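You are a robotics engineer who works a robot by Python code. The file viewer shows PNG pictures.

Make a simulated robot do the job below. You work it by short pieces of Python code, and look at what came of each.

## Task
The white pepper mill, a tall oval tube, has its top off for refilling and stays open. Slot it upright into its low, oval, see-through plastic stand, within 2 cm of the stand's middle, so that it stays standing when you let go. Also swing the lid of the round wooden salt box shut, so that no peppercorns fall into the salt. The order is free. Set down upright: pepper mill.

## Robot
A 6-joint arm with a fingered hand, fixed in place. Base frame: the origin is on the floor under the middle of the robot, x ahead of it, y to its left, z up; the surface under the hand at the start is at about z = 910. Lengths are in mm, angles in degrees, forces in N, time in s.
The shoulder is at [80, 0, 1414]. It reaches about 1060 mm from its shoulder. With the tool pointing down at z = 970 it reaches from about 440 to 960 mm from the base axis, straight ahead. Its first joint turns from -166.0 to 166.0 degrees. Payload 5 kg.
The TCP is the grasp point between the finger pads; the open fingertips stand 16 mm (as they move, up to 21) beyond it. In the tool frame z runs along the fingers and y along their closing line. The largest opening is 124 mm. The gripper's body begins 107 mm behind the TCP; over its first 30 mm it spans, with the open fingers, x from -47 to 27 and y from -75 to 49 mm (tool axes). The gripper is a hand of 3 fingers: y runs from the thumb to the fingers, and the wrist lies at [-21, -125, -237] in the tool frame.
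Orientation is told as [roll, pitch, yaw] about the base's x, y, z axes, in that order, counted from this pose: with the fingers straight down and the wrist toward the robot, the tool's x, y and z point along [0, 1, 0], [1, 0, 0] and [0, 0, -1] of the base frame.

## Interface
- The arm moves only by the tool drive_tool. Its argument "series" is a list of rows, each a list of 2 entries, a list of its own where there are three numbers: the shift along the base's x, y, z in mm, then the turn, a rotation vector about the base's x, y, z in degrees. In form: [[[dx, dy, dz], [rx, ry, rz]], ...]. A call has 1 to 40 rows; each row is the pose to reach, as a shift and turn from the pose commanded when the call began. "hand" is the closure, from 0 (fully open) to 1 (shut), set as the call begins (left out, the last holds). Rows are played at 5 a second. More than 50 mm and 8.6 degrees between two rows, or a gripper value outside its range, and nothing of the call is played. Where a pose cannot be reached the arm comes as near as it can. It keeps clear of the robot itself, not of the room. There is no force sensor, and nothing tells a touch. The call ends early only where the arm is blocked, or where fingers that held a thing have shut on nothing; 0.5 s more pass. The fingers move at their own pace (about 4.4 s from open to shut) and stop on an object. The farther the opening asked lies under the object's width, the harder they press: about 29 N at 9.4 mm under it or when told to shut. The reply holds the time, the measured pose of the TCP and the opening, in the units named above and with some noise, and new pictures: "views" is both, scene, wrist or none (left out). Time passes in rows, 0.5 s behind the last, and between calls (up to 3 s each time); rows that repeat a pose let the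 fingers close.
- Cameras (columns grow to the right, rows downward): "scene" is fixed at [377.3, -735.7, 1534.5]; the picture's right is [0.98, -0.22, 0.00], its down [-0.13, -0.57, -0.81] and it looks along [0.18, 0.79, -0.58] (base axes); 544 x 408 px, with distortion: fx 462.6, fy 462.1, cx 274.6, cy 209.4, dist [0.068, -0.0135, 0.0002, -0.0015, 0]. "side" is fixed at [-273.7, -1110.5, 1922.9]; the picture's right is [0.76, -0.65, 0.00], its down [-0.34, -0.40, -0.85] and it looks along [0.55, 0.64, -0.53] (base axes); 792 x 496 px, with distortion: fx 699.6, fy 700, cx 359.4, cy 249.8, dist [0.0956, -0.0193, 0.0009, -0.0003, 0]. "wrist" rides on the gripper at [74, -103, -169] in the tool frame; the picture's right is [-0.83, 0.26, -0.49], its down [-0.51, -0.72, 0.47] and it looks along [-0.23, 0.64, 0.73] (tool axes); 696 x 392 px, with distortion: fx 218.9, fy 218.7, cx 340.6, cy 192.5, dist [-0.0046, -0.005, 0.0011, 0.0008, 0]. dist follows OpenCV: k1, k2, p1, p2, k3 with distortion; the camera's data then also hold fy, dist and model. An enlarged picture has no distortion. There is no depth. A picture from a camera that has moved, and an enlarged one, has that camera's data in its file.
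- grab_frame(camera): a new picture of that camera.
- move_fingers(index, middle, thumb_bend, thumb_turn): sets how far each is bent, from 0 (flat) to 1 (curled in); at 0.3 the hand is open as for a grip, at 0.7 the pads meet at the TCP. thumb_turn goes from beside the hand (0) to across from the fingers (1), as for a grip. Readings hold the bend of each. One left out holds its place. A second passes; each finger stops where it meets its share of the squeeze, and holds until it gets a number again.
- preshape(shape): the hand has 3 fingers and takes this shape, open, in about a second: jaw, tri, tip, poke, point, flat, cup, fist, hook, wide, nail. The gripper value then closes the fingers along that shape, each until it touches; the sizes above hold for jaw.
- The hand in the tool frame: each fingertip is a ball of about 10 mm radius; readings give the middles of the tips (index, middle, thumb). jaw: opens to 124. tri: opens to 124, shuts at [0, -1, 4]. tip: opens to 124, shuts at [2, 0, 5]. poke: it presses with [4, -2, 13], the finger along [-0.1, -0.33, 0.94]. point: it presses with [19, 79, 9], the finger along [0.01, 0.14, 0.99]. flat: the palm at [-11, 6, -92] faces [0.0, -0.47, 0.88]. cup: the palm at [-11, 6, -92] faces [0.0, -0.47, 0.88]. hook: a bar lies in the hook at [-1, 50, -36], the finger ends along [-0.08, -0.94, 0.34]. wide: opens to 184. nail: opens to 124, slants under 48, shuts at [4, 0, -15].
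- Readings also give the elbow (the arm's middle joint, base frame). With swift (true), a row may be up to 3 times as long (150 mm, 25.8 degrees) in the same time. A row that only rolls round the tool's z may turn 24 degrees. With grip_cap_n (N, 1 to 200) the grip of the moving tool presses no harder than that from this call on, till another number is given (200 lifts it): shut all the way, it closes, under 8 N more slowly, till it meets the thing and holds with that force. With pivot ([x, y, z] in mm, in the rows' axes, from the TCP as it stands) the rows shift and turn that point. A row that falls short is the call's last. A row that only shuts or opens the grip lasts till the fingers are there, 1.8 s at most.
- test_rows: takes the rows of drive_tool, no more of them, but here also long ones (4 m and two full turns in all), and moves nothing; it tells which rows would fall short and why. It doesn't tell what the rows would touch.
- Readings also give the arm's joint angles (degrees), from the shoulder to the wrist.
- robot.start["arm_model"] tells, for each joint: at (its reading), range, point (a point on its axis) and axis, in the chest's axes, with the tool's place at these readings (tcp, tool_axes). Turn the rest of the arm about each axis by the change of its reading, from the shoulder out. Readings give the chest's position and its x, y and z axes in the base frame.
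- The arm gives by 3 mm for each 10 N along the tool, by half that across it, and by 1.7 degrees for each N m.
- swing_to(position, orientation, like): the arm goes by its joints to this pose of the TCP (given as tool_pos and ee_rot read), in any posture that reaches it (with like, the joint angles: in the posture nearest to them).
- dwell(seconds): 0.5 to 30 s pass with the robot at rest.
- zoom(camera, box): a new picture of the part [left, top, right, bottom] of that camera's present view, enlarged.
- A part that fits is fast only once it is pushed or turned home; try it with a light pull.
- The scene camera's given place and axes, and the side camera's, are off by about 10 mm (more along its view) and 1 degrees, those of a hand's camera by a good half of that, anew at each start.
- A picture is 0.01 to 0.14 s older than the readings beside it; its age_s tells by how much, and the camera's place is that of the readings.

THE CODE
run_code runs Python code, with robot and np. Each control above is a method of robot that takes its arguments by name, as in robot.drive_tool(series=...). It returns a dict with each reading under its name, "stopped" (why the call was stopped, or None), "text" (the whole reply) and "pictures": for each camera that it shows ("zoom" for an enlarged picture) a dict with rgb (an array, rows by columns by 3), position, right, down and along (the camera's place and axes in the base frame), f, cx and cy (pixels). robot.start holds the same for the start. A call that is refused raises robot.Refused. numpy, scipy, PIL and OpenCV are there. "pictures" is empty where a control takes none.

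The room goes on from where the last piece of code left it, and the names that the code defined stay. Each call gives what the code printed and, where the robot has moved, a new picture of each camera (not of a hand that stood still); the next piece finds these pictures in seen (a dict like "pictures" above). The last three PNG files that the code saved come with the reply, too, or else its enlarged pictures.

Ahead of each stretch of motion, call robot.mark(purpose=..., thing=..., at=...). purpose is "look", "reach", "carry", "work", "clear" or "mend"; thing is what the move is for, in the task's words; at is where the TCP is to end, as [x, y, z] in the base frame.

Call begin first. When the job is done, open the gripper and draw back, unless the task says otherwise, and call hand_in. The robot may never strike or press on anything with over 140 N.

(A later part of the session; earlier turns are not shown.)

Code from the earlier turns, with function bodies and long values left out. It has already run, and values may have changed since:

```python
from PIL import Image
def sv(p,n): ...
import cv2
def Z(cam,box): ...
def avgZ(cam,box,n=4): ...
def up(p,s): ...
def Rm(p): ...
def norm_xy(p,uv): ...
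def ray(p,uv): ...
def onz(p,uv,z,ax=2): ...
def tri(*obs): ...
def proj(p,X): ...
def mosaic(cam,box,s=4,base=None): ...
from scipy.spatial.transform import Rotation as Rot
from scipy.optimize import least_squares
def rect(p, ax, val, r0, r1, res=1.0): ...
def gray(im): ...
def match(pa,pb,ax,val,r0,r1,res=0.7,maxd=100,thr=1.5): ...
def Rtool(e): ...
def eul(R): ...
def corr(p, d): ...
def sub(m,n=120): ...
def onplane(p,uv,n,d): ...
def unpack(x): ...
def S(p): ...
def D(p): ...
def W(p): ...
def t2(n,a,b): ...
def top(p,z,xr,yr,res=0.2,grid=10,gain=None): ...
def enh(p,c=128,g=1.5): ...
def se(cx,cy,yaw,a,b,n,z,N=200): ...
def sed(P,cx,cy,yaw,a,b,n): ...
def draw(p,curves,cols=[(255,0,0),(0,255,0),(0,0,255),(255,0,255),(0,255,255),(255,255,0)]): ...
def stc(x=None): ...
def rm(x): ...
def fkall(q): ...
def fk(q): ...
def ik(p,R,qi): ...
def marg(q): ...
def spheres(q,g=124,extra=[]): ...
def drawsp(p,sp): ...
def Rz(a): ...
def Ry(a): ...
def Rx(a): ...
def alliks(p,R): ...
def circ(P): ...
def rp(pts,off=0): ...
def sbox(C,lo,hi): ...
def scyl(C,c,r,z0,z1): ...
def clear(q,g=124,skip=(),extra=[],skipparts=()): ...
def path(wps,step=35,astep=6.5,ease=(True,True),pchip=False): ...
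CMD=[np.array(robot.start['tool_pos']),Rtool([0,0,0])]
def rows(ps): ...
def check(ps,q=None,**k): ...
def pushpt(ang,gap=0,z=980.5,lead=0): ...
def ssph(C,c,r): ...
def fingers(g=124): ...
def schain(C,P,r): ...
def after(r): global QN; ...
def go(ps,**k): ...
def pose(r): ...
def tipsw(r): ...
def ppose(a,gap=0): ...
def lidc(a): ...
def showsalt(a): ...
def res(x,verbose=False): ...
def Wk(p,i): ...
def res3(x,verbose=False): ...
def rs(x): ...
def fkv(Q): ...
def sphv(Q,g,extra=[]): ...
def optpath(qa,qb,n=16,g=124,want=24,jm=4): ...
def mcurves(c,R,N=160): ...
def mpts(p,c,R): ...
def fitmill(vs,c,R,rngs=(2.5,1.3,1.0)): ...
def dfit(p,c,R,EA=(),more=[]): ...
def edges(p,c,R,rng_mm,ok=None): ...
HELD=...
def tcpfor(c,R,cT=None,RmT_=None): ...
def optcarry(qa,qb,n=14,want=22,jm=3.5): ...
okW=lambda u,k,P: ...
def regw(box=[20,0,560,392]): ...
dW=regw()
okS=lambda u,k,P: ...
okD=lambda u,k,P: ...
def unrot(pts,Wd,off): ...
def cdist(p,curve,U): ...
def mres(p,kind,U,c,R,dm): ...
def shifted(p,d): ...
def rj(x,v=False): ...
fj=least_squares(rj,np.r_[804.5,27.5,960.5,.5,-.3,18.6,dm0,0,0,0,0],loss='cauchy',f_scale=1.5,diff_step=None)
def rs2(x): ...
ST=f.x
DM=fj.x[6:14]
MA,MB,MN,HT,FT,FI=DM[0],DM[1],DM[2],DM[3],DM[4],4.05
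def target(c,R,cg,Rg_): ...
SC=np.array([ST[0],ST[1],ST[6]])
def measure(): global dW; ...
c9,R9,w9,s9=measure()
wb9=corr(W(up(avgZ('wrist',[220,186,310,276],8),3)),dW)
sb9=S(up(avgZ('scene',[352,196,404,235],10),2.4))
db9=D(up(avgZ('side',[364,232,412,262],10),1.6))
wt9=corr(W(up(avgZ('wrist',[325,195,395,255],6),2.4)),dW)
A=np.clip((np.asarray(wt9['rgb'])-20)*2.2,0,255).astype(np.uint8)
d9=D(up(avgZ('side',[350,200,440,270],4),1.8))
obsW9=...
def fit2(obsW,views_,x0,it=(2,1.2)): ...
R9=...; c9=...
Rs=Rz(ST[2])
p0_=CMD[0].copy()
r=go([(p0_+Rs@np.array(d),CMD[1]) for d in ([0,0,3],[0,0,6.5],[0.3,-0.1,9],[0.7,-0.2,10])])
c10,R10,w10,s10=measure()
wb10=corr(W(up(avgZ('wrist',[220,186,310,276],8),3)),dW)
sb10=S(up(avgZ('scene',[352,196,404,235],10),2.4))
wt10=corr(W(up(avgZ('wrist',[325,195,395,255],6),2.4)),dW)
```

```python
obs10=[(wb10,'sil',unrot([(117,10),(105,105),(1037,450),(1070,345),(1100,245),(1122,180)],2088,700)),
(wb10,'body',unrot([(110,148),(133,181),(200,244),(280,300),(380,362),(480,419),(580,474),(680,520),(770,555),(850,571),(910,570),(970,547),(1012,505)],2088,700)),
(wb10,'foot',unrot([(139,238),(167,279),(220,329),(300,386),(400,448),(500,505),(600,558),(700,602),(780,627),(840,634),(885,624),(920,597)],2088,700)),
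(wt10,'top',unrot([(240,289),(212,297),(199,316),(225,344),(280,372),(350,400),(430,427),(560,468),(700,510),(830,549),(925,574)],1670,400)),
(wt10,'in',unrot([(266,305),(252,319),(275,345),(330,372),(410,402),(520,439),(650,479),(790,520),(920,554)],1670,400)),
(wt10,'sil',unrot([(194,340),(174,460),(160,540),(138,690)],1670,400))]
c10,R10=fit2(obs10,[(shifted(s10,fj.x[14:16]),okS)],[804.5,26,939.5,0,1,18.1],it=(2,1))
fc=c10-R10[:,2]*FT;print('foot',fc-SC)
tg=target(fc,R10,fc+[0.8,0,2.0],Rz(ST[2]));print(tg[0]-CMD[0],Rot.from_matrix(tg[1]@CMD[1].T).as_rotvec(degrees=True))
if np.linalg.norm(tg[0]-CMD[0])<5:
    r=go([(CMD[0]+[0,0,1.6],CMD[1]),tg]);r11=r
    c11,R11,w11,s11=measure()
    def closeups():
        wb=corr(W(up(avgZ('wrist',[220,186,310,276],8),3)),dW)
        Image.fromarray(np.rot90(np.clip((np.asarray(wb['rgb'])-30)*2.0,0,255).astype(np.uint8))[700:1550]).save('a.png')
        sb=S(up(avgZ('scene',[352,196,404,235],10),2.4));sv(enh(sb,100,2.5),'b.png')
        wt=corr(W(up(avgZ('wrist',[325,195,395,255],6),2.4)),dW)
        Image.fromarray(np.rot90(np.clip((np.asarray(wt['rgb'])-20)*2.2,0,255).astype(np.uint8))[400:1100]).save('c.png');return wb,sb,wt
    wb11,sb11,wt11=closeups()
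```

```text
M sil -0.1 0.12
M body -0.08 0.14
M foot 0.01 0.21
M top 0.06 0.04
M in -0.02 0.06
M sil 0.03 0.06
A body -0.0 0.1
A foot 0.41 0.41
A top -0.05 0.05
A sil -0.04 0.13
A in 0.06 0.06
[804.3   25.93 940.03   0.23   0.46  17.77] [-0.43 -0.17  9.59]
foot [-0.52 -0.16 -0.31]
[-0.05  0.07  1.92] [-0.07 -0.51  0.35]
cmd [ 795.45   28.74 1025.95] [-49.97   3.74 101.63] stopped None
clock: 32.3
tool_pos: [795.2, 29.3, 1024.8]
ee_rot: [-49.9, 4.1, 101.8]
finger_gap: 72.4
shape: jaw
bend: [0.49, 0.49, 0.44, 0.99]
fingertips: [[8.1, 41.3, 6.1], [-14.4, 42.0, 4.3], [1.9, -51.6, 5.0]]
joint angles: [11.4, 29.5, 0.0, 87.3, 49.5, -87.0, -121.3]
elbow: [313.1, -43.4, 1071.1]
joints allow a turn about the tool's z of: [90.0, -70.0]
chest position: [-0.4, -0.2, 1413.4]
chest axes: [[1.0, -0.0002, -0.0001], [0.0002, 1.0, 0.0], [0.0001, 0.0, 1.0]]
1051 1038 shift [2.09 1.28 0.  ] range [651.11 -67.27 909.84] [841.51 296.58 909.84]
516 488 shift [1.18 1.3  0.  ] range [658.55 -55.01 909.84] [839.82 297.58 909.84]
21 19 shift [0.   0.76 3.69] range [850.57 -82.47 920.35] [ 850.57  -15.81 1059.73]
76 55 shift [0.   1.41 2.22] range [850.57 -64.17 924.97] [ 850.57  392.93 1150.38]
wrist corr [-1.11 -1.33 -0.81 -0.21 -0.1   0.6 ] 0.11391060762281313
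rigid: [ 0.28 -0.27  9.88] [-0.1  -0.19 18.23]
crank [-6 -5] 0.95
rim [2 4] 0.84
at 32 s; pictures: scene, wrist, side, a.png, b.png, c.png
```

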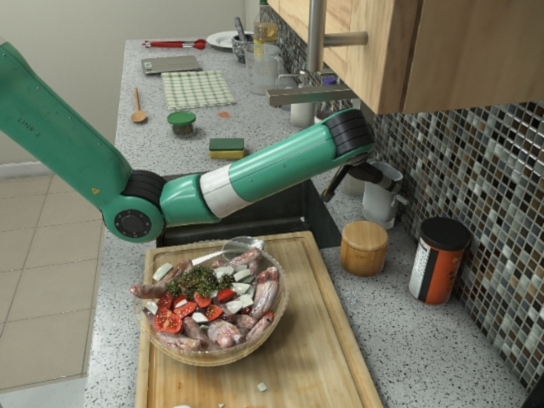

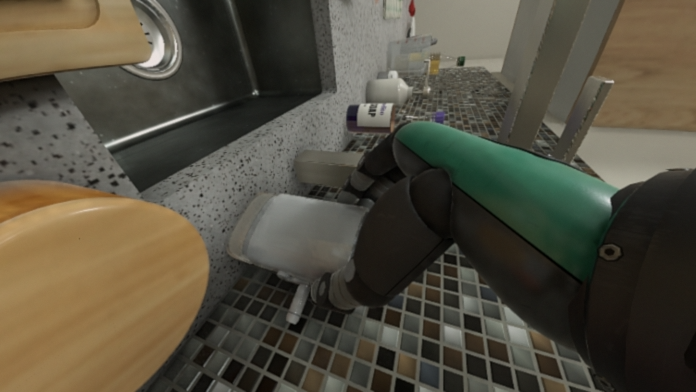

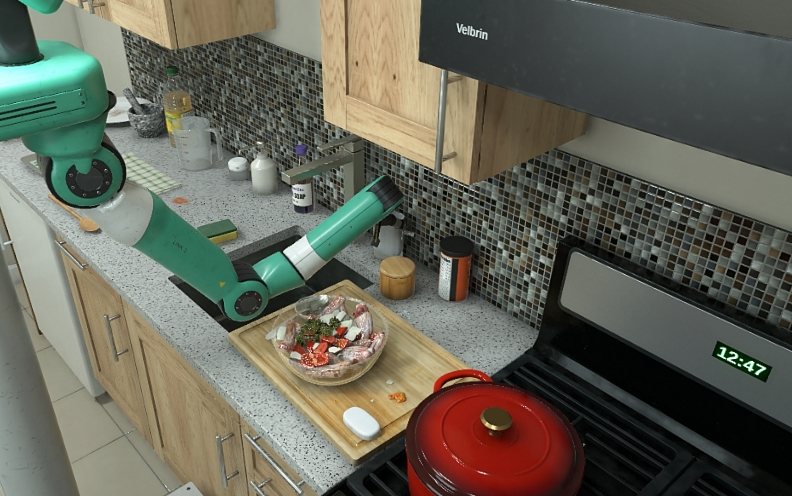

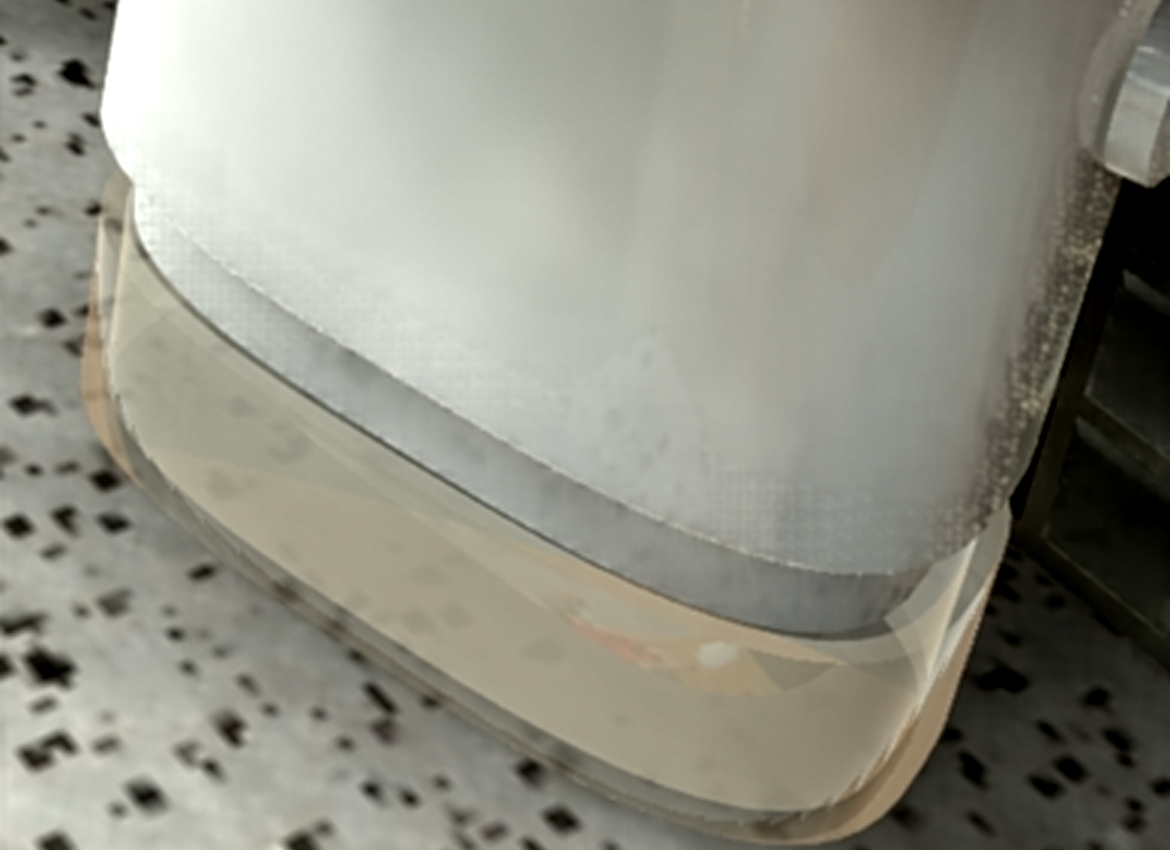

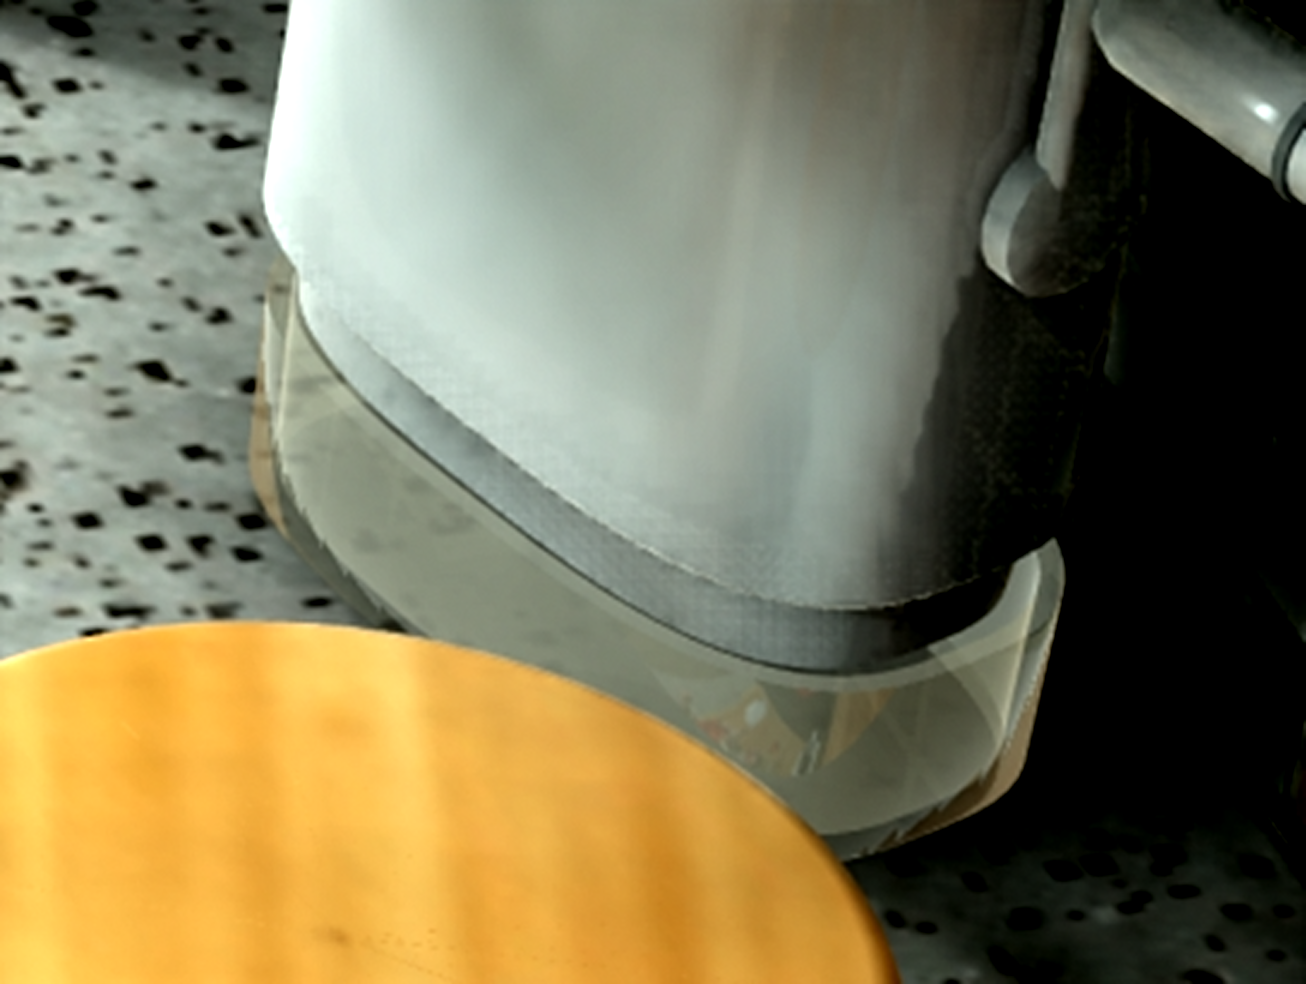

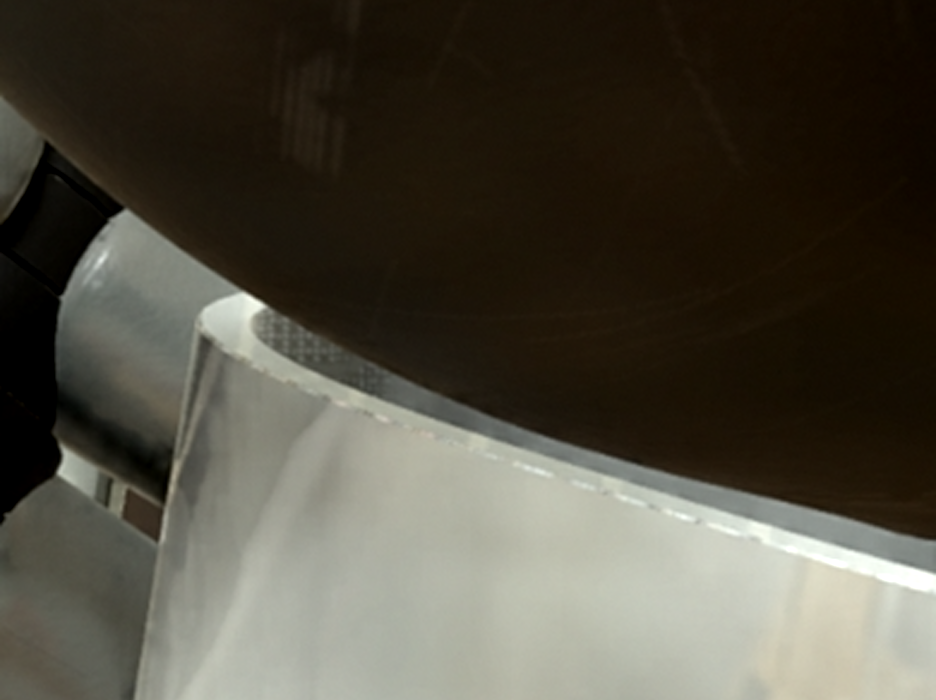

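```python
p0_=CMD[0].copy()
r=go([(p0_+[0.2,0,2.0],CMD[1]),(p0_+[1.3,0,2.5],CMD[1])]);r12=r
c12,R12,w12,s12=measure()
wb12,sb12,wt12=closeups()
def autofit(wb,sb,wt,s,c,R):
    x=np.r_[c,Rot.from_matrix(R).as_euler('xyz',degrees=True)]
    for rg in (2.2,1.2,.8):
        c=x[:3];R=Rot.from_euler('xyz',x[3:6],degrees=True).as_matrix();oF=[]
        for p,ok,sg in ((wb,lambda u,k,P:P[2]<(60 if P[1]>0 else 20),.12),(sb,lambda u,k,P:P[2]<(60 if P[1]>0 else 15),.15),(wt,lambda u,k,P:(k=='top' and P[1]>-5) or (k=='sil' and P[1]>0),.15),(s,lambda u,k,P:k in('top','in') and P[0]>5,.25)):
            e=edges(p,c,R,rg,ok);K=np.array([z[4] for z in e]);U=np.array([z[1] for z in e]);oF+=[(p,k,U[K==k],sg) for k in sorted(set(K))]
        def rj(x):
            c=x[:3];R=Rot.from_euler('xyz',x[3:6],degrees=True).as_matrix();return np.concatenate([mres(p,k,U,c,R,DM)/sg for p,k,U,sg in oF])
        f=least_squares(rj,x,loss='cauchy',f_scale=2*rg);x=f.x
    c=x[:3];R=Rot.from_euler('xyz',x[3:6],degrees=True).as_matrix()
    print([(str(k),len(U),float(np.median(np.abs(mres(p,k,U,c,R,DM))).round(2))) for p,k,U,sg in oF]);print('pose',x,'foot-SC',c-R[:,2]*FT-SC);return c,R
c11f,R11f=autofit(wb11,sb11,wt11,s11,c10,R10)
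cC=Rm(w11)@(c11f-w11['position']);RC=Rm(w11)@R11f
c12f,R12f=autofit(wb12,sb12,wt12,s12,w12['position']+Rm(w12).T@cC,Rm(w12).T@RC)
Image.fromarray(np.rot90(draw(enh(wb12,94,2),mcurves(c12f,R12f)[:3]+stc()[:2]))[700:1550]).save('a.png')
Image.fromarray(draw(enh(sb12,100,2.5),mcurves(c12f,R12f)[:3]+stc()[:2])).save('b.png')
```

```text
cmd [ 796.75   28.74 1028.45] [-49.97   3.74 101.63] stopped None
clock: 32.8
tool_pos: [796.9, 28.5, 1027.2]
ee_rot: [-49.9, 4.0, 101.8]
finger_gap: 72.3
shape: jaw
bend: [0.49, 0.49, 0.44, 0.99]
fingertips: [[8.1, 41.3, 6.1], [-14.4, 42.0, 4.3], [1.9, -51.6, 5.0]]
joint angles: [11.4, 29.8, 0.0, 87.3, 49.6, -87.2, -121.1]
elbow: [315.6, -46.8, 1071.1]
joints allow a turn about the tool's z of: [90.0, -70.0]
chest position: [-0.3, -0.2, 1413.4]
chest axes: [[1.0, -0.0002, -0.0001], [0.0002, 1.0, 0.0], [0.0001, 0.0, 1.0]]
1057 1045 shift [1.67 2.02 0.  ] range [651.11 -72.24 909.84] [846.33 292.02 909.84]
529 503 shift [1.59 2.17 0.  ] range [653.78 -63.61 909.84] [844.95 296.26 909.84]
27 23 shift [0.   1.68 1.32] range [850.57 -97.59 912.12] [ 850.57  -26.38 1023.05]
92 66 shift [0.   1.08 0.82] range [850.57 -75.08 912.18] [ 850.57  379.72 1150.97]
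wrist corr [-0.98 -0.58 -2.26 -0.06  0.01  0.  ] 0.11665784928675293
rigid: [ 1.61 -0.32 13.04] [-0.34 -0.56 18.69]
crank [-15 -15] 0.96
rim [1 6] 0.7
[('body', 35, 0.04), ('foot', 31, 0.11), ('sil', 20, 0.07), ('body', 37, 0.09), ('foot', 33, 0.13), ('sil', 7, 0.04), ('sil', 17, 0.04), ('top', 4, 0.13), ('in', 35, 0.08), ('top', 33, 0.08)]
pose [804.13  26.27 940.39   0.51   0.2   17.11] foot-SC [-0.66  0.23  0.05]
[('body', 36, 0.06), ('foot', 32, 0.03), ('sil', 20, 0.06), ('body', 36, 0.11), ('foot', 35, 0.06), ('sil', 6, 0.13), ('sil', 17, 0.04), ('top', 3, 0.09), ('in', 35, 0.1), ('top', 33, 0.02)]
pose [804.29  27.11 943.01   1.2    0.21  17.28] foot-SC [-0.53  1.18  2.67]
at 33 s; pictures: scene, wrist, side, c.png, a.png, b.png
```

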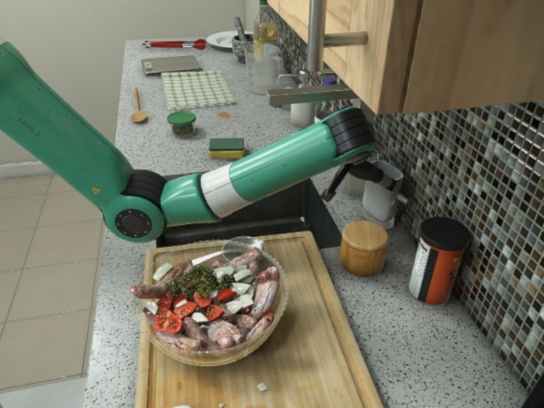

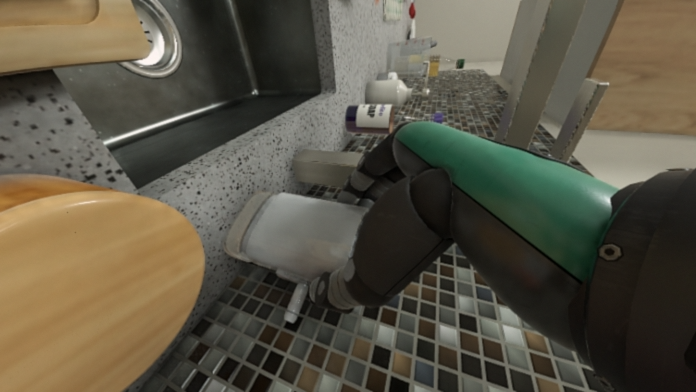

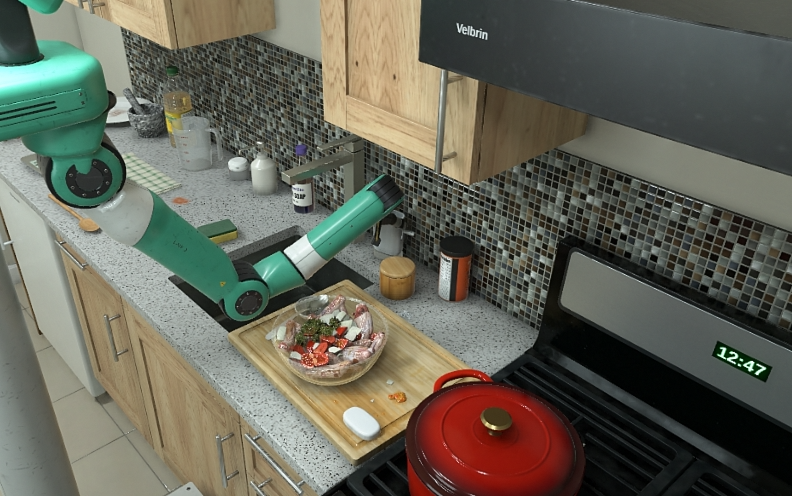

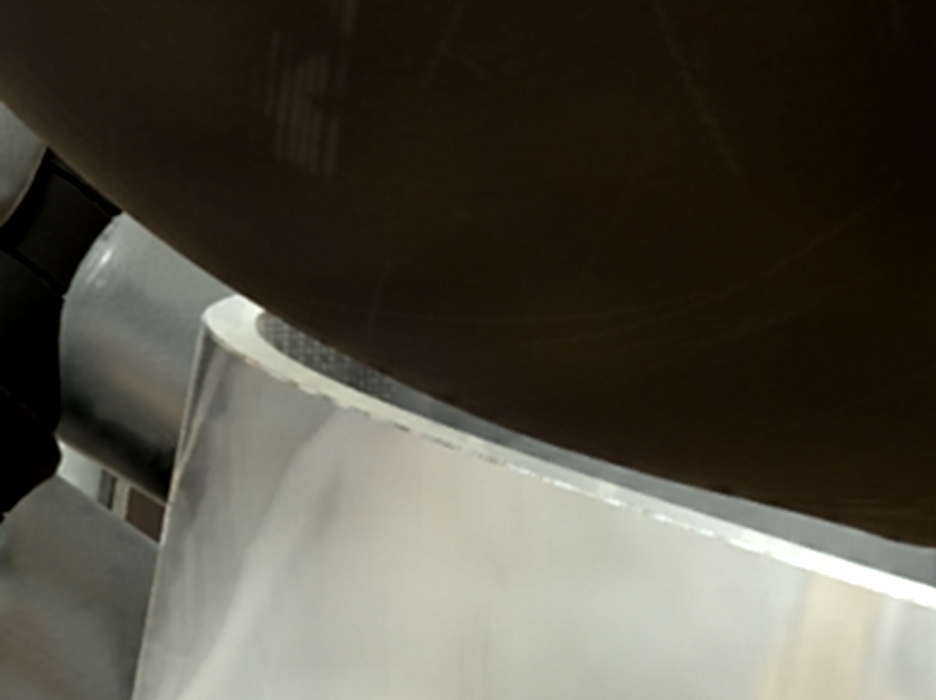

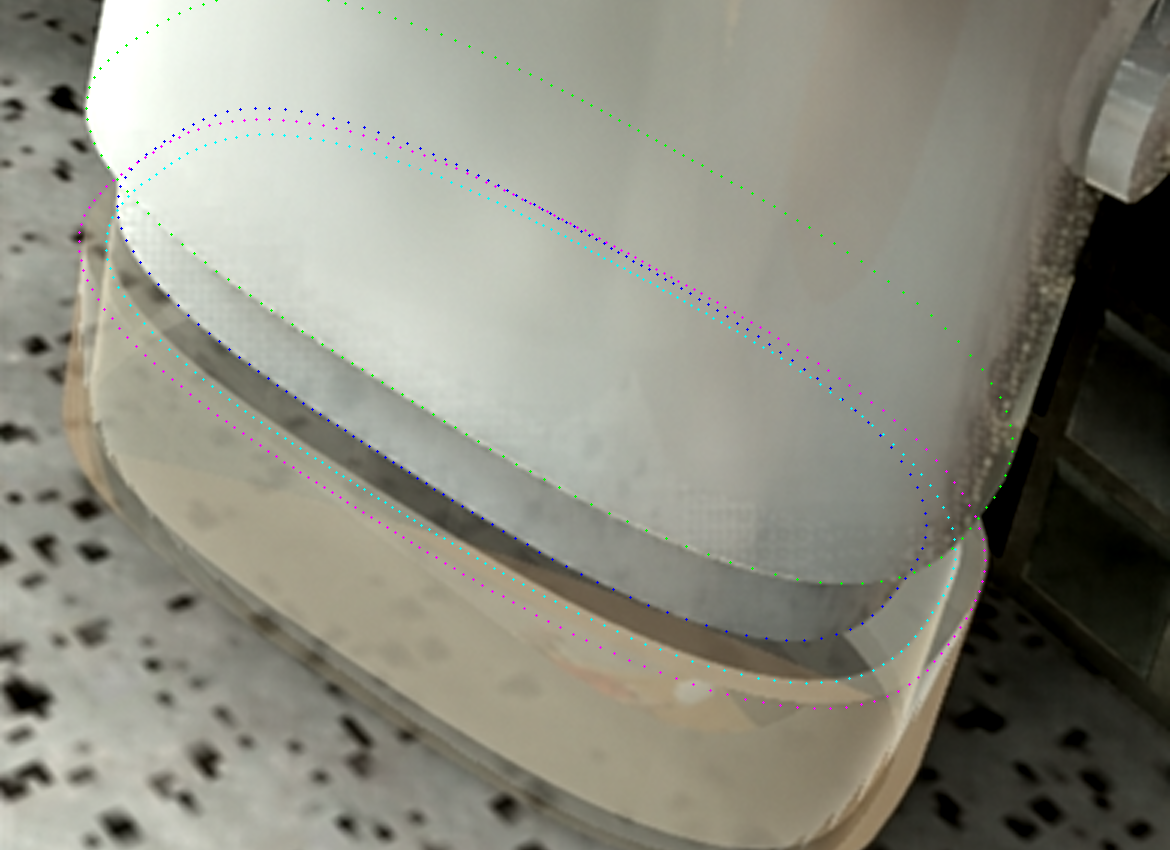

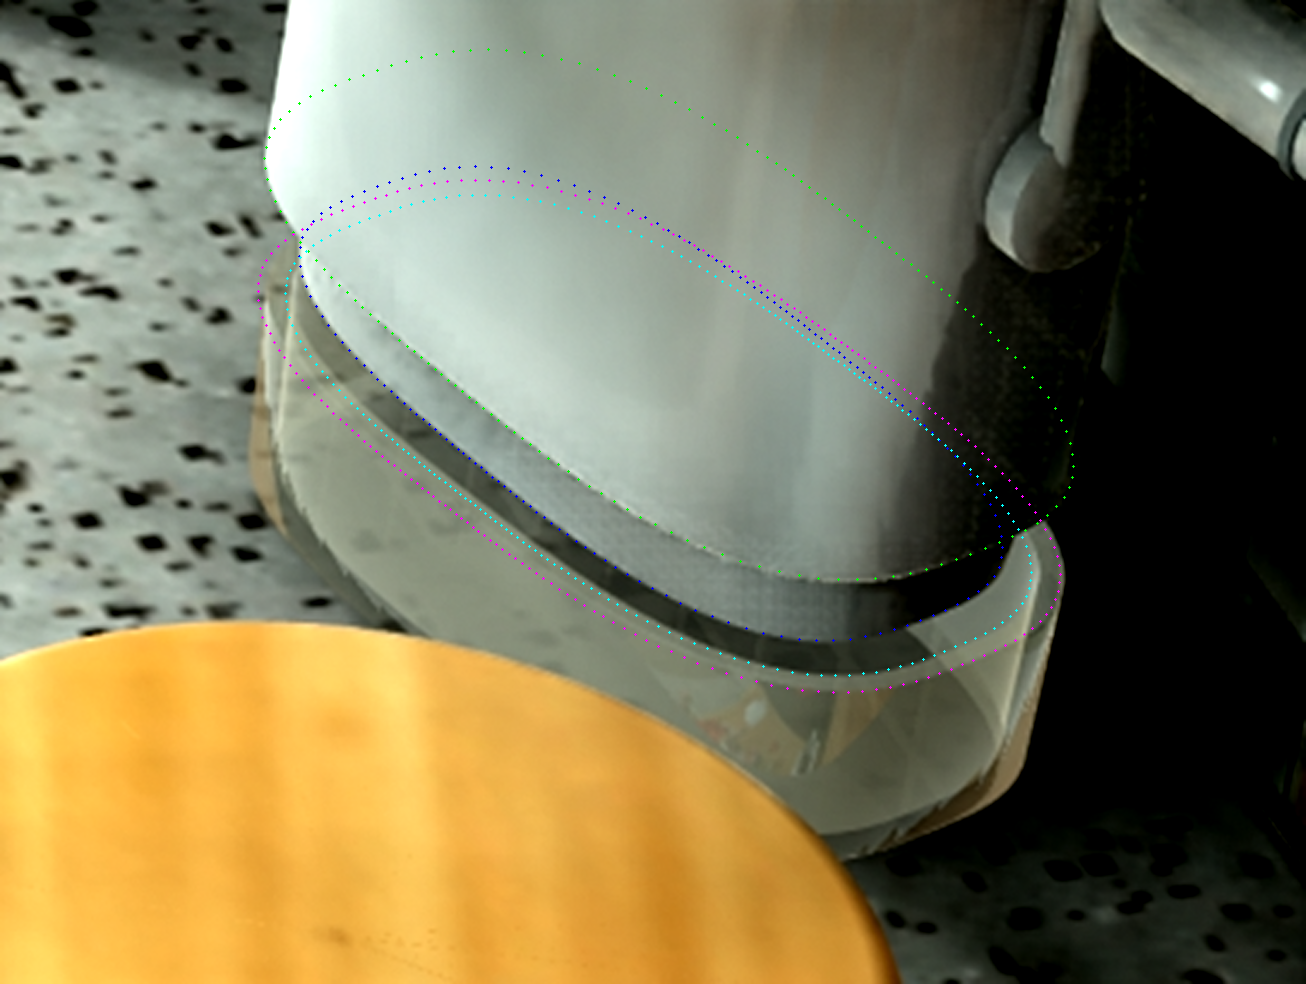

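```python
def standshift(sb,ref=None):
    # shift of the stand's visible ends in the scene close-up, against the picture at first touch
    a=gray(enh(ref or sb9,100,2.5)['rgb']).astype(np.float32);b=gray(enh(sb,100,2.5)['rgb']).astype(np.float32)
    for nm,(u0,v0,u1,v1) in (('left',(246,400,295,520)),('right',(960,690,1060,820)),('front',(850,800,1000,865))):
        m=cv2.matchTemplate(b[v0-40:v1+40,u0-40:u1+40],a[v0:v1,u0:u1],cv2.TM_CCOEFF_NORMED);_,mx,_,lc=cv2.minMaxLoc(m)
        u=np.array([(u0+u1)/2,(v0+v1)/2]);print(nm,np.array(lc)-40,round(mx,2),(onz(sb,u+np.array(lc)-40,915)-onz(sb,u,915))[0,:2])
standshift(sb12)
w12i=unrot([(111,240),(124,292),(170,342),(250,407),(350,475),(450,538),(550,591),(650,639),(740,670),(810,679),(870,667),(925,620),(956,555)],2088,700)
s12i=np.array([(293,300),(315,358),(380,421),(460,488),(560,562),(660,623),(750,662),(830,675),(900,668),(980,640),(1036,580)],float)
def rs3(x):
    I=(x[0],x[1],x[2],ST[3]-ST[7],ST[4]-ST[7],ST[5]);return np.r_[sed(onz(wb12,w12i,ST[6]),*I),sed(onz(sb12,s12i,ST[6]),*I)]
f=least_squares(rs3,ST[:3]);print('stand now',f.x,f.x-ST[:3],f.fun.std())
SC2=SC+[0.3,-0.1,0];YW=18.0;Rs=Rz(YW)
def footpose(xs,ys,zlow,tilt):
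    R=Rs@Rx(tilt);return SC2+Rs@[xs,ys,0]+[0,0,zlow+36.8*np.sin(np.radians(abs(tilt)))],R
fc=c12f-R12f[:,2]*FT
pts=[target(fc,R12f,*footpose(*a)) for a in ((-0.3,1.2,2.2,2),(-0.1,1,2.0,3.3),(0,0.8,1.5,4.2),(0,0.8,1.0,4.5))]
check(pts+[target(fc,R12f,*footpose(0,-1,-7,4.5))],g=(51,43),extra=HELD,skip=('mill','board','counter'))
r=go(pts);r13=r
cC=Rm(w12)@(c12f-w12['position']);RC=Rm(w12)@R12f
def full():
    global cC,RC
    c,R,w,s=measure();wb,sb,wt=closeups();c,R=autofit(wb,sb,wt,s,c,R)
    cC=Rm(w)@(c-w['position']);RC=Rm(w)@R
    print('foot in stand frame',(c-R[:,2]*FT-SC2)@Rs);standshift(sb)
    return c,R,wb,sb
c13,R13,wb13,sb13=full()
```

```text
left [3 0] 0.98 [ 0.27 -0.06]
right [0 1] 1.0 [-0.06 -0.13]
front [0 0] 1.0 [0. 0.]
stand now [805.29  26.15  18.16] [0.57 0.04 0.04] 0.1794713681308155
[ 797.   27. 1029.] [-50.   3. 102.] [  12.   30.   86.   51.  -87. -122.] m 28 0.0 [(8, 'wall', 'held'), (24, 'bowl', 'elbow'), (32, 'food', 'fore')]
[ 798.   25. 1030.] [-50.   2. 102.] [  12.   31.   85.   52.  -87. -122.] m 28 0.0 [(7, 'wall', 'held'), (24, 'bowl', 'elbow'), (30, 'food', 'fore')]
[ 799.   23. 1030.] [-50.   1. 102.] [  13.   31.   85.   53.  -87. -121.] m 28 0.0 [(7, 'wall', 'held'), (24, 'bowl', 'elbow'), (29, 'food', 'fore')]
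[ 799.   23. 1030.] [-50.   0. 102.] [  13.   31.   84.   53.  -87. -122.] m 28 0.0 [(7, 'wall', 'held'), (24, 'bowl', 'elbow'), (28, 'food', 'fore')]
[ 799.   21. 1022.] [-50.   0. 102.] [  13.   31.   84.   53.  -87. -122.] m 28 0.0 [(6, 'wall', 'held'), (23, 'bowl', 'elbow'), (25, 'food', 'fore')]
cmd [ 798.69   22.79 1029.69] [-49.85   0.43 102.34] stopped None
clock: 34.2
tool_pos: [798.0, 23.4, 1028.5]
ee_rot: [-49.7, 0.5, 102.5]
finger_gap: 72.0
shape: jaw
bend: [0.49, 0.49, 0.44, 0.99]
fingertips: [[8.1, 41.3, 6.1], [-14.4, 42.0, 4.3], [0.1, -53.0, 4.6]]
joint angles: [13.0, 31.0, 0.0, 84.3, 53.3, -87.6, -121.6]
elbow: [322.0, -56.0, 1077.6]
joints allow a turn about the tool's z of: [90.0, -70.0]
chest position: [-0.4, -0.2, 1413.4]
chest axes: [[1.0, -0.0002, -0.0001], [0.0002, 1.0, 0.0], [0.0001, 0.0, 1.0]]
1006 994 shift [0.37 2.6  0.  ] range [ 651.11 -100.78  909.84] [847.12 287.88 909.84]
518 492 shift [0.48 3.25 0.  ] range [653.78 -74.45 909.84] [847.38 292.61 909.84]
20 17 shift [0.   1.38 0.17] range [850.57 -97.59 917.58] [ 850.57  -42.5  1086.37]
70 44 shift [0.   0.83 0.2 ] range [850.57 -82.11 912.43] [ 850.57  377.18 1142.4 ]
wrist corr [-1.83 -0.22 -0.96 -0.1   0.16 -0.35] 0.11159354225799234
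rigid: [ 2.09 -0.29 14.22] [ 4.49 -0.22 17.98]
crank [-5 -3] 0.94
rim [2 3] 0.93
[('body', 34, 0.1), ('foot', 32, 0.02), ('sil', 20, 0.12), ('body', 36, 0.19), ('foot', 35, 0.13), ('sil', 6, 0.07), ('sil', 17, 0.05), ('top', 3, 0.05), ('in', 33, 0.11), ('top', 33, 0.04)]
pose [808.35  24.72 944.99   3.07  -0.33  18.62] foot-SC [ 3.51 -0.87  4.66]
foot in stand frame [ 2.81 -1.72  4.66]
left [3 0] 0.97 [ 0.27 -0.06]
right [0 0] 1.0 [0. 0.]
front [0 0] 0.97 [0. 0.]
at 34 s; pictures: scene, wrist, side, a.png, b.png, c.png
```

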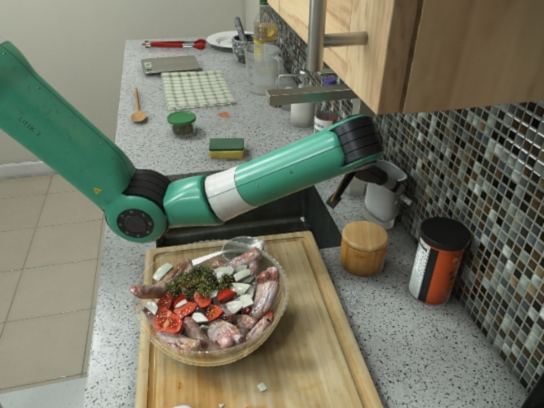

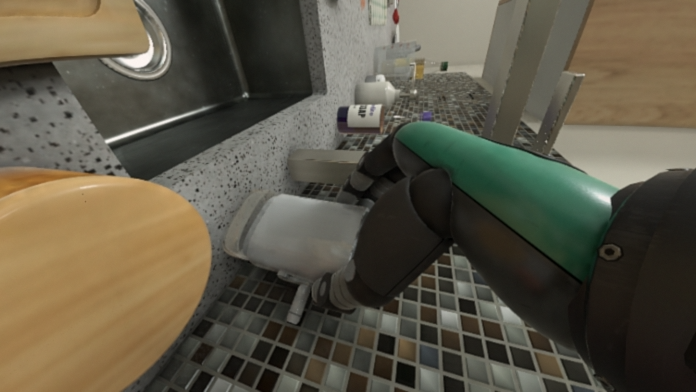

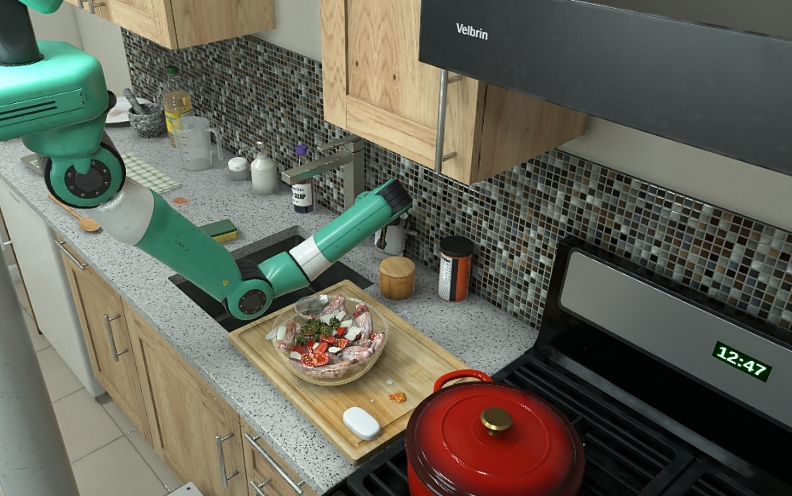

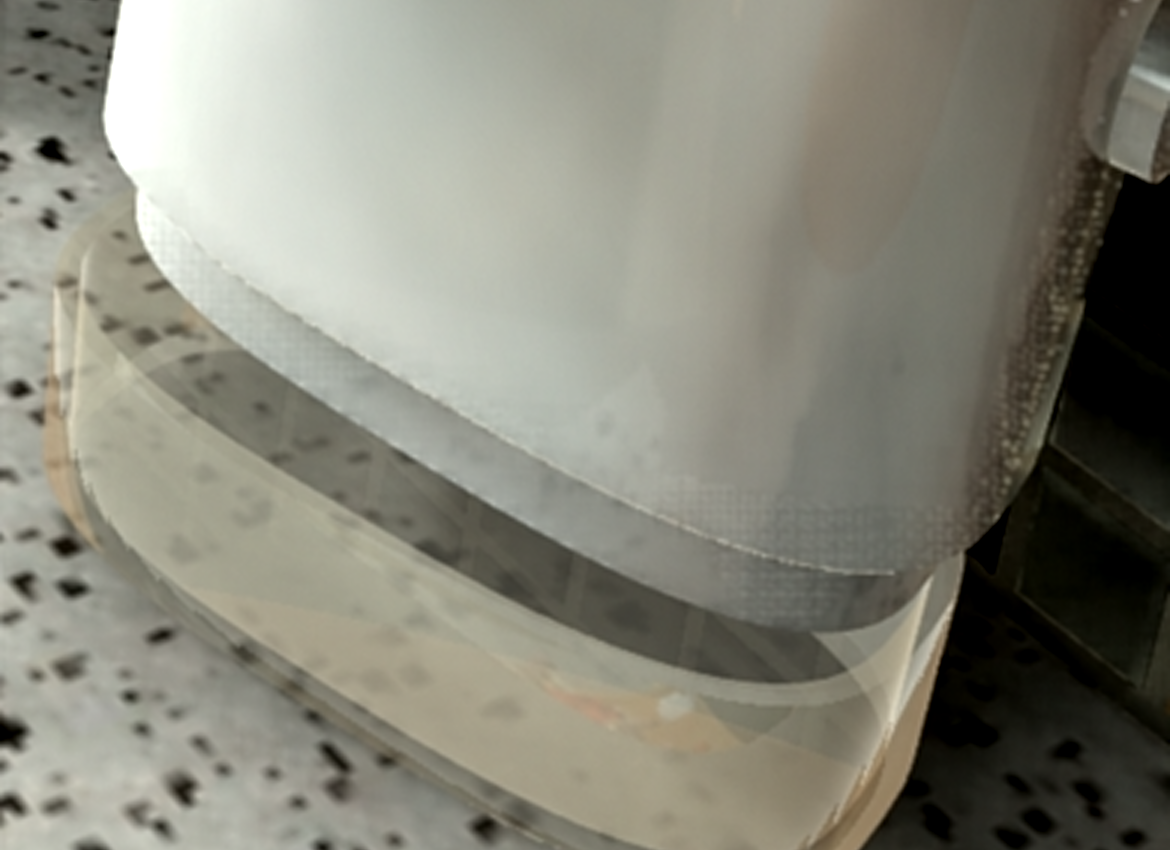

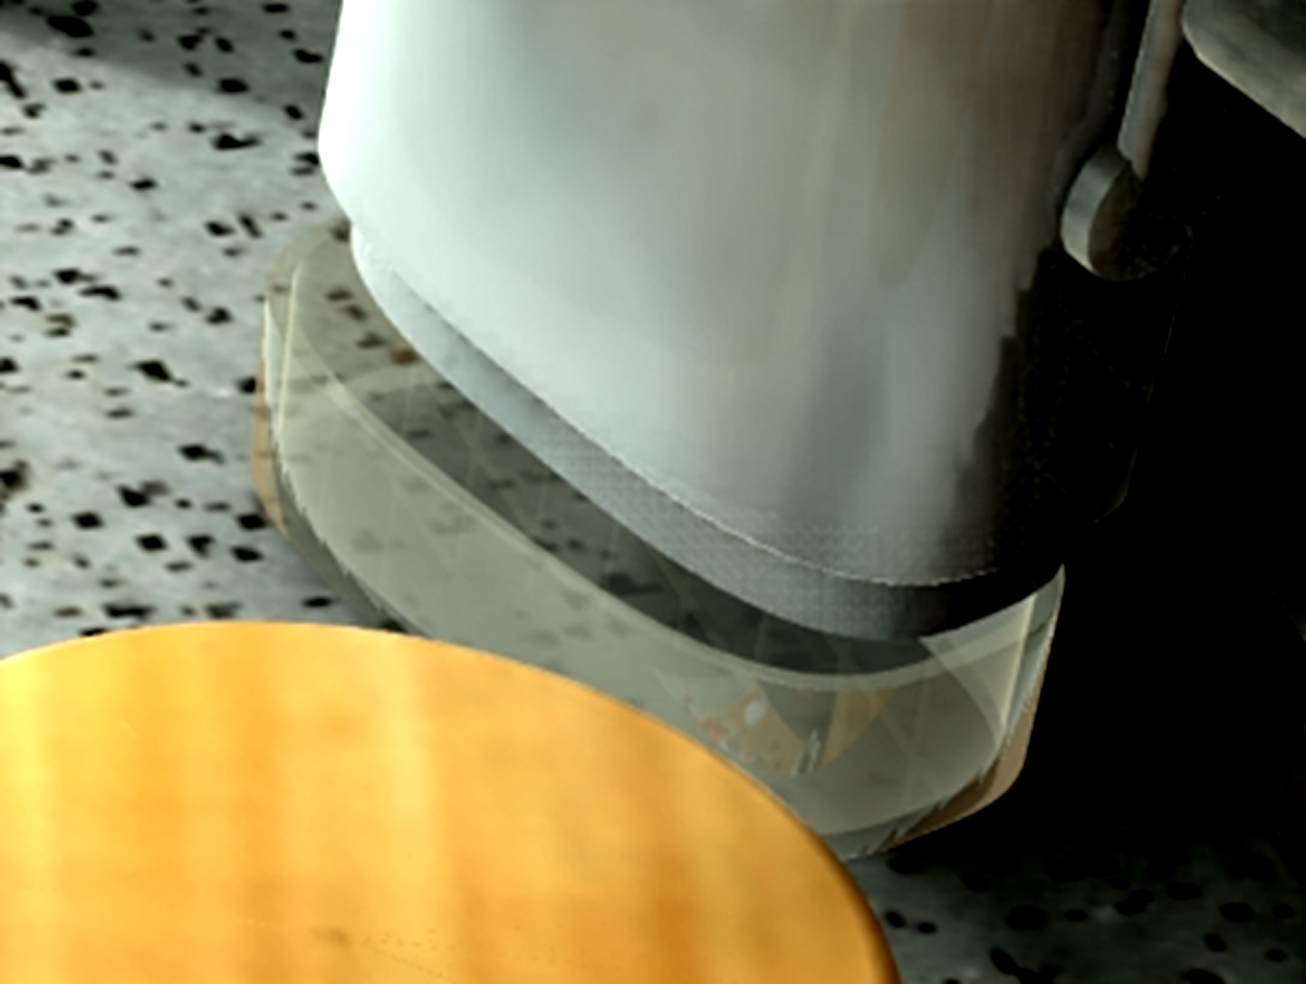

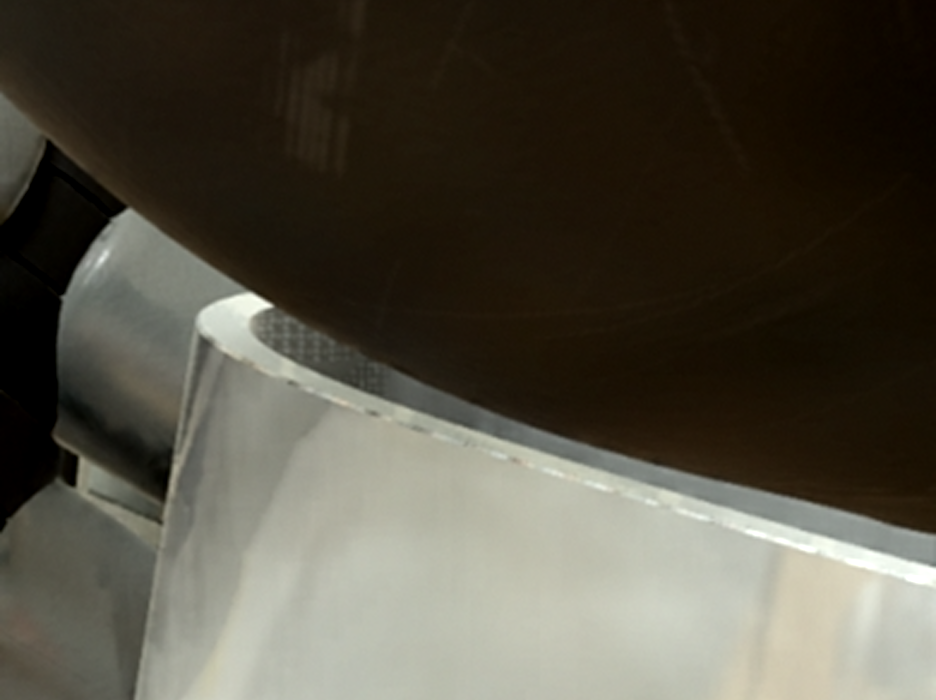

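```python
c13b,R13b,wb13b,sb13b=full()
print(robot.grab_frame(camera='wrist')['text'])
import os
for n in ('a.png','b.png','c.png'): os.remove(n)
th=up(avgZ('wrist',[270,215,400,330],2),2)
Image.fromarray(np.rot90(np.clip(th['rgb']*1.8,0,255).astype(np.uint8))[300:1100]).save('a.png')
ts=up(avgZ('scene',[352,152,422,205],3),1.8);sv(enh(ts,80,2),'b.png')
```

```text
1042 1024 shift [0.37 2.6  0.  ] range [ 651.11 -100.78  909.84] [847.12 287.88 909.84]
516 491 shift [0.48 3.24 0.  ] range [653.78 -74.45 909.84] [847.38 293.3  909.84]
19 12 shift [0.   1.53 0.18] range [850.57 -97.59 917.58] [850.57 -38.08 986.52]
78 49 shift [0.   0.8  0.14] range [850.57 -70.25 912.43] [ 850.57  375.31 1154.02]
wrist corr [-1.83 -0.25 -0.96 -0.1   0.17 -0.35] 0.1094698090272459
rigid: [ 3.62 -1.39 14.56] [ 3.06 -0.33 18.61]
crank [-5 -3] 0.94
rim [2 3] 0.93
[('body', 34, 0.11), ('foot', 32, 0.02), ('sil', 20, 0.12), ('body', 36, 0.18), ('foot', 35, 0.13), ('sil', 6, 0.06), ('sil', 17, 0.05), ('top', 3, 0.06), ('in', 34, 0.11), ('top', 32, 0.03)]
pose [808.34  24.7  945.     3.04  -0.32  18.59] foot-SC [ 3.5  -0.89  4.67]
foot in stand frame [ 2.8  -1.74  4.67]
left [3 0] 0.97 [ 0.27 -0.06]
right [0 0] 1.0 [0. 0.]
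front [0 0] 0.97 [0. 0.]
taken
at 34 s; pictures: a.png, b.png
```

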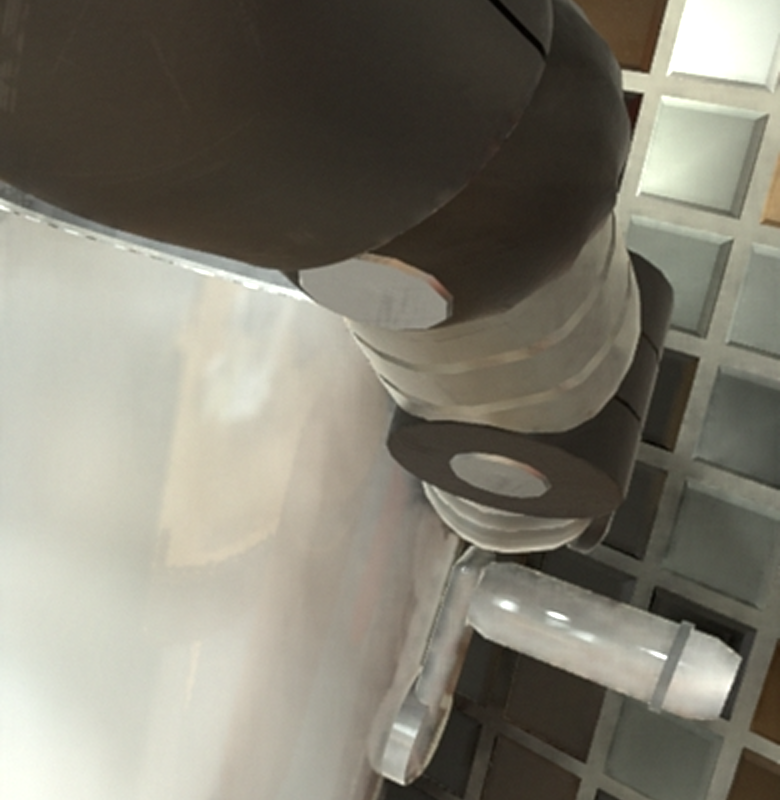

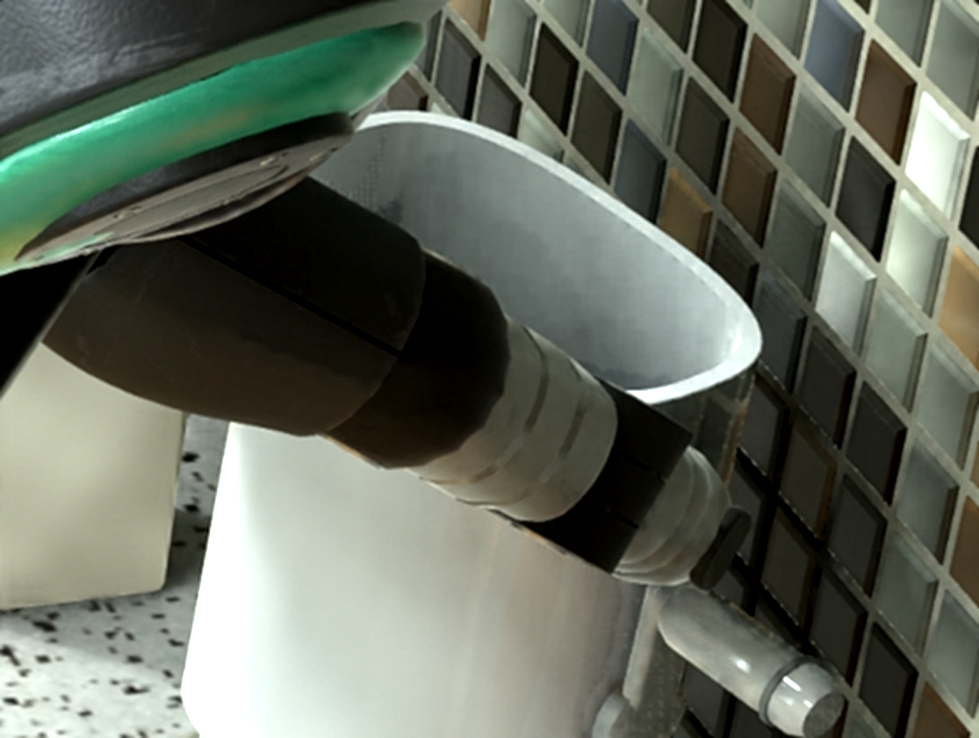

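```python
SC2=SC+[0.4,0,0];YW=18.05;Rs=Rz(YW)
fc=c13b-R13b[:,2]*FT
tg=target(fc,R13b,*footpose(-0.2,1.1,1.0,4.0))
def interp(a,b,ts):
    rv=Rot.from_matrix(b[1]@a[1].T).as_rotvec();return [(a[0]+(b[0]-a[0])*t,Rot.from_rotvec(rv*t).as_matrix()@a[1]) for t in ts]
r=go(interp(tuple(CMD),tg,[.2,.45,.7,.87,.96,1]));r14=r
c14,R14,wb14,sb14=full()
```

```text
cmd [ 796.04   23.41 1028.64] [-49.42  -0.49 101.81] stopped None
clock: 35.6
tool_pos: [795.7, 22.4, 1026.3]
ee_rot: [-49.3, -0.3, 101.9]
finger_gap: 72.0
shape: jaw
bend: [0.49, 0.49, 0.44, 0.99]
fingertips: [[8.1, 41.3, 6.1], [-14.4, 42.0, 4.3], [0.1, -53.0, 4.6]]
joint angles: [13.0, 30.5, 0.0, 84.8, 53.5, -87.5, -120.7]
elbow: [319.6, -53.5, 1075.6]
joints allow a turn about the tool's z of: [90.0, -70.0]
chest position: [-0.4, -0.2, 1413.4]
chest axes: [[1.0, -0.0002, -0.0001], [0.0002, 1.0, 0.0], [0.0001, 0.0, 1.0]]
978 965 shift [-0.42  1.04  0.  ] range [651.11 -81.01 909.84] [847.44 293.03 909.84]
535 501 shift [-0.55  0.65  0.  ] range [653.78 -69.5  909.84] [846.19 298.02 909.84]
17 12 shift [ 0.    1.73 -0.14] range [850.57 -74.26 917.58] [ 850.57  -26.38 1038.18]
66 38 shift [ 0.    1.88 -0.45] range [850.57 -75.08 922.36] [ 850.57  392.93 1142.4 ]
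wrist corr [-0.88  0.69 -1.34 -0.05  0.15 -0.07] 0.10923423880208247
rigid: [-0.75  0.5  13.37] [ 3.97  0.28 18.07]
crank [-4 -3] 0.94
rim [3 4] 0.92
[('body', 33, 0.04), ('foot', 32, 0.05), ('sil', 20, 0.06), ('body', 38, 0.08), ('foot', 35, 0.03), ('sil', 6, 0.14), ('sil', 17, 0.03), ('top', 4, 0.06), ('in', 33, 0.07), ('top', 33, 0.05)]
pose [803.8   26.55 943.89   4.13   0.18  18.08] foot-SC [-1.18  1.11  3.58]
foot in stand frame [-1.16  1.54  3.58]
left [ 3 -1] 0.98 [0.32 0.09]
right [0 0] 1.0 [0. 0.]
front [0 0] 1.0 [0. 0.]
at 36 s; pictures: scene, wrist, side, a.png, b.png, c.png
```

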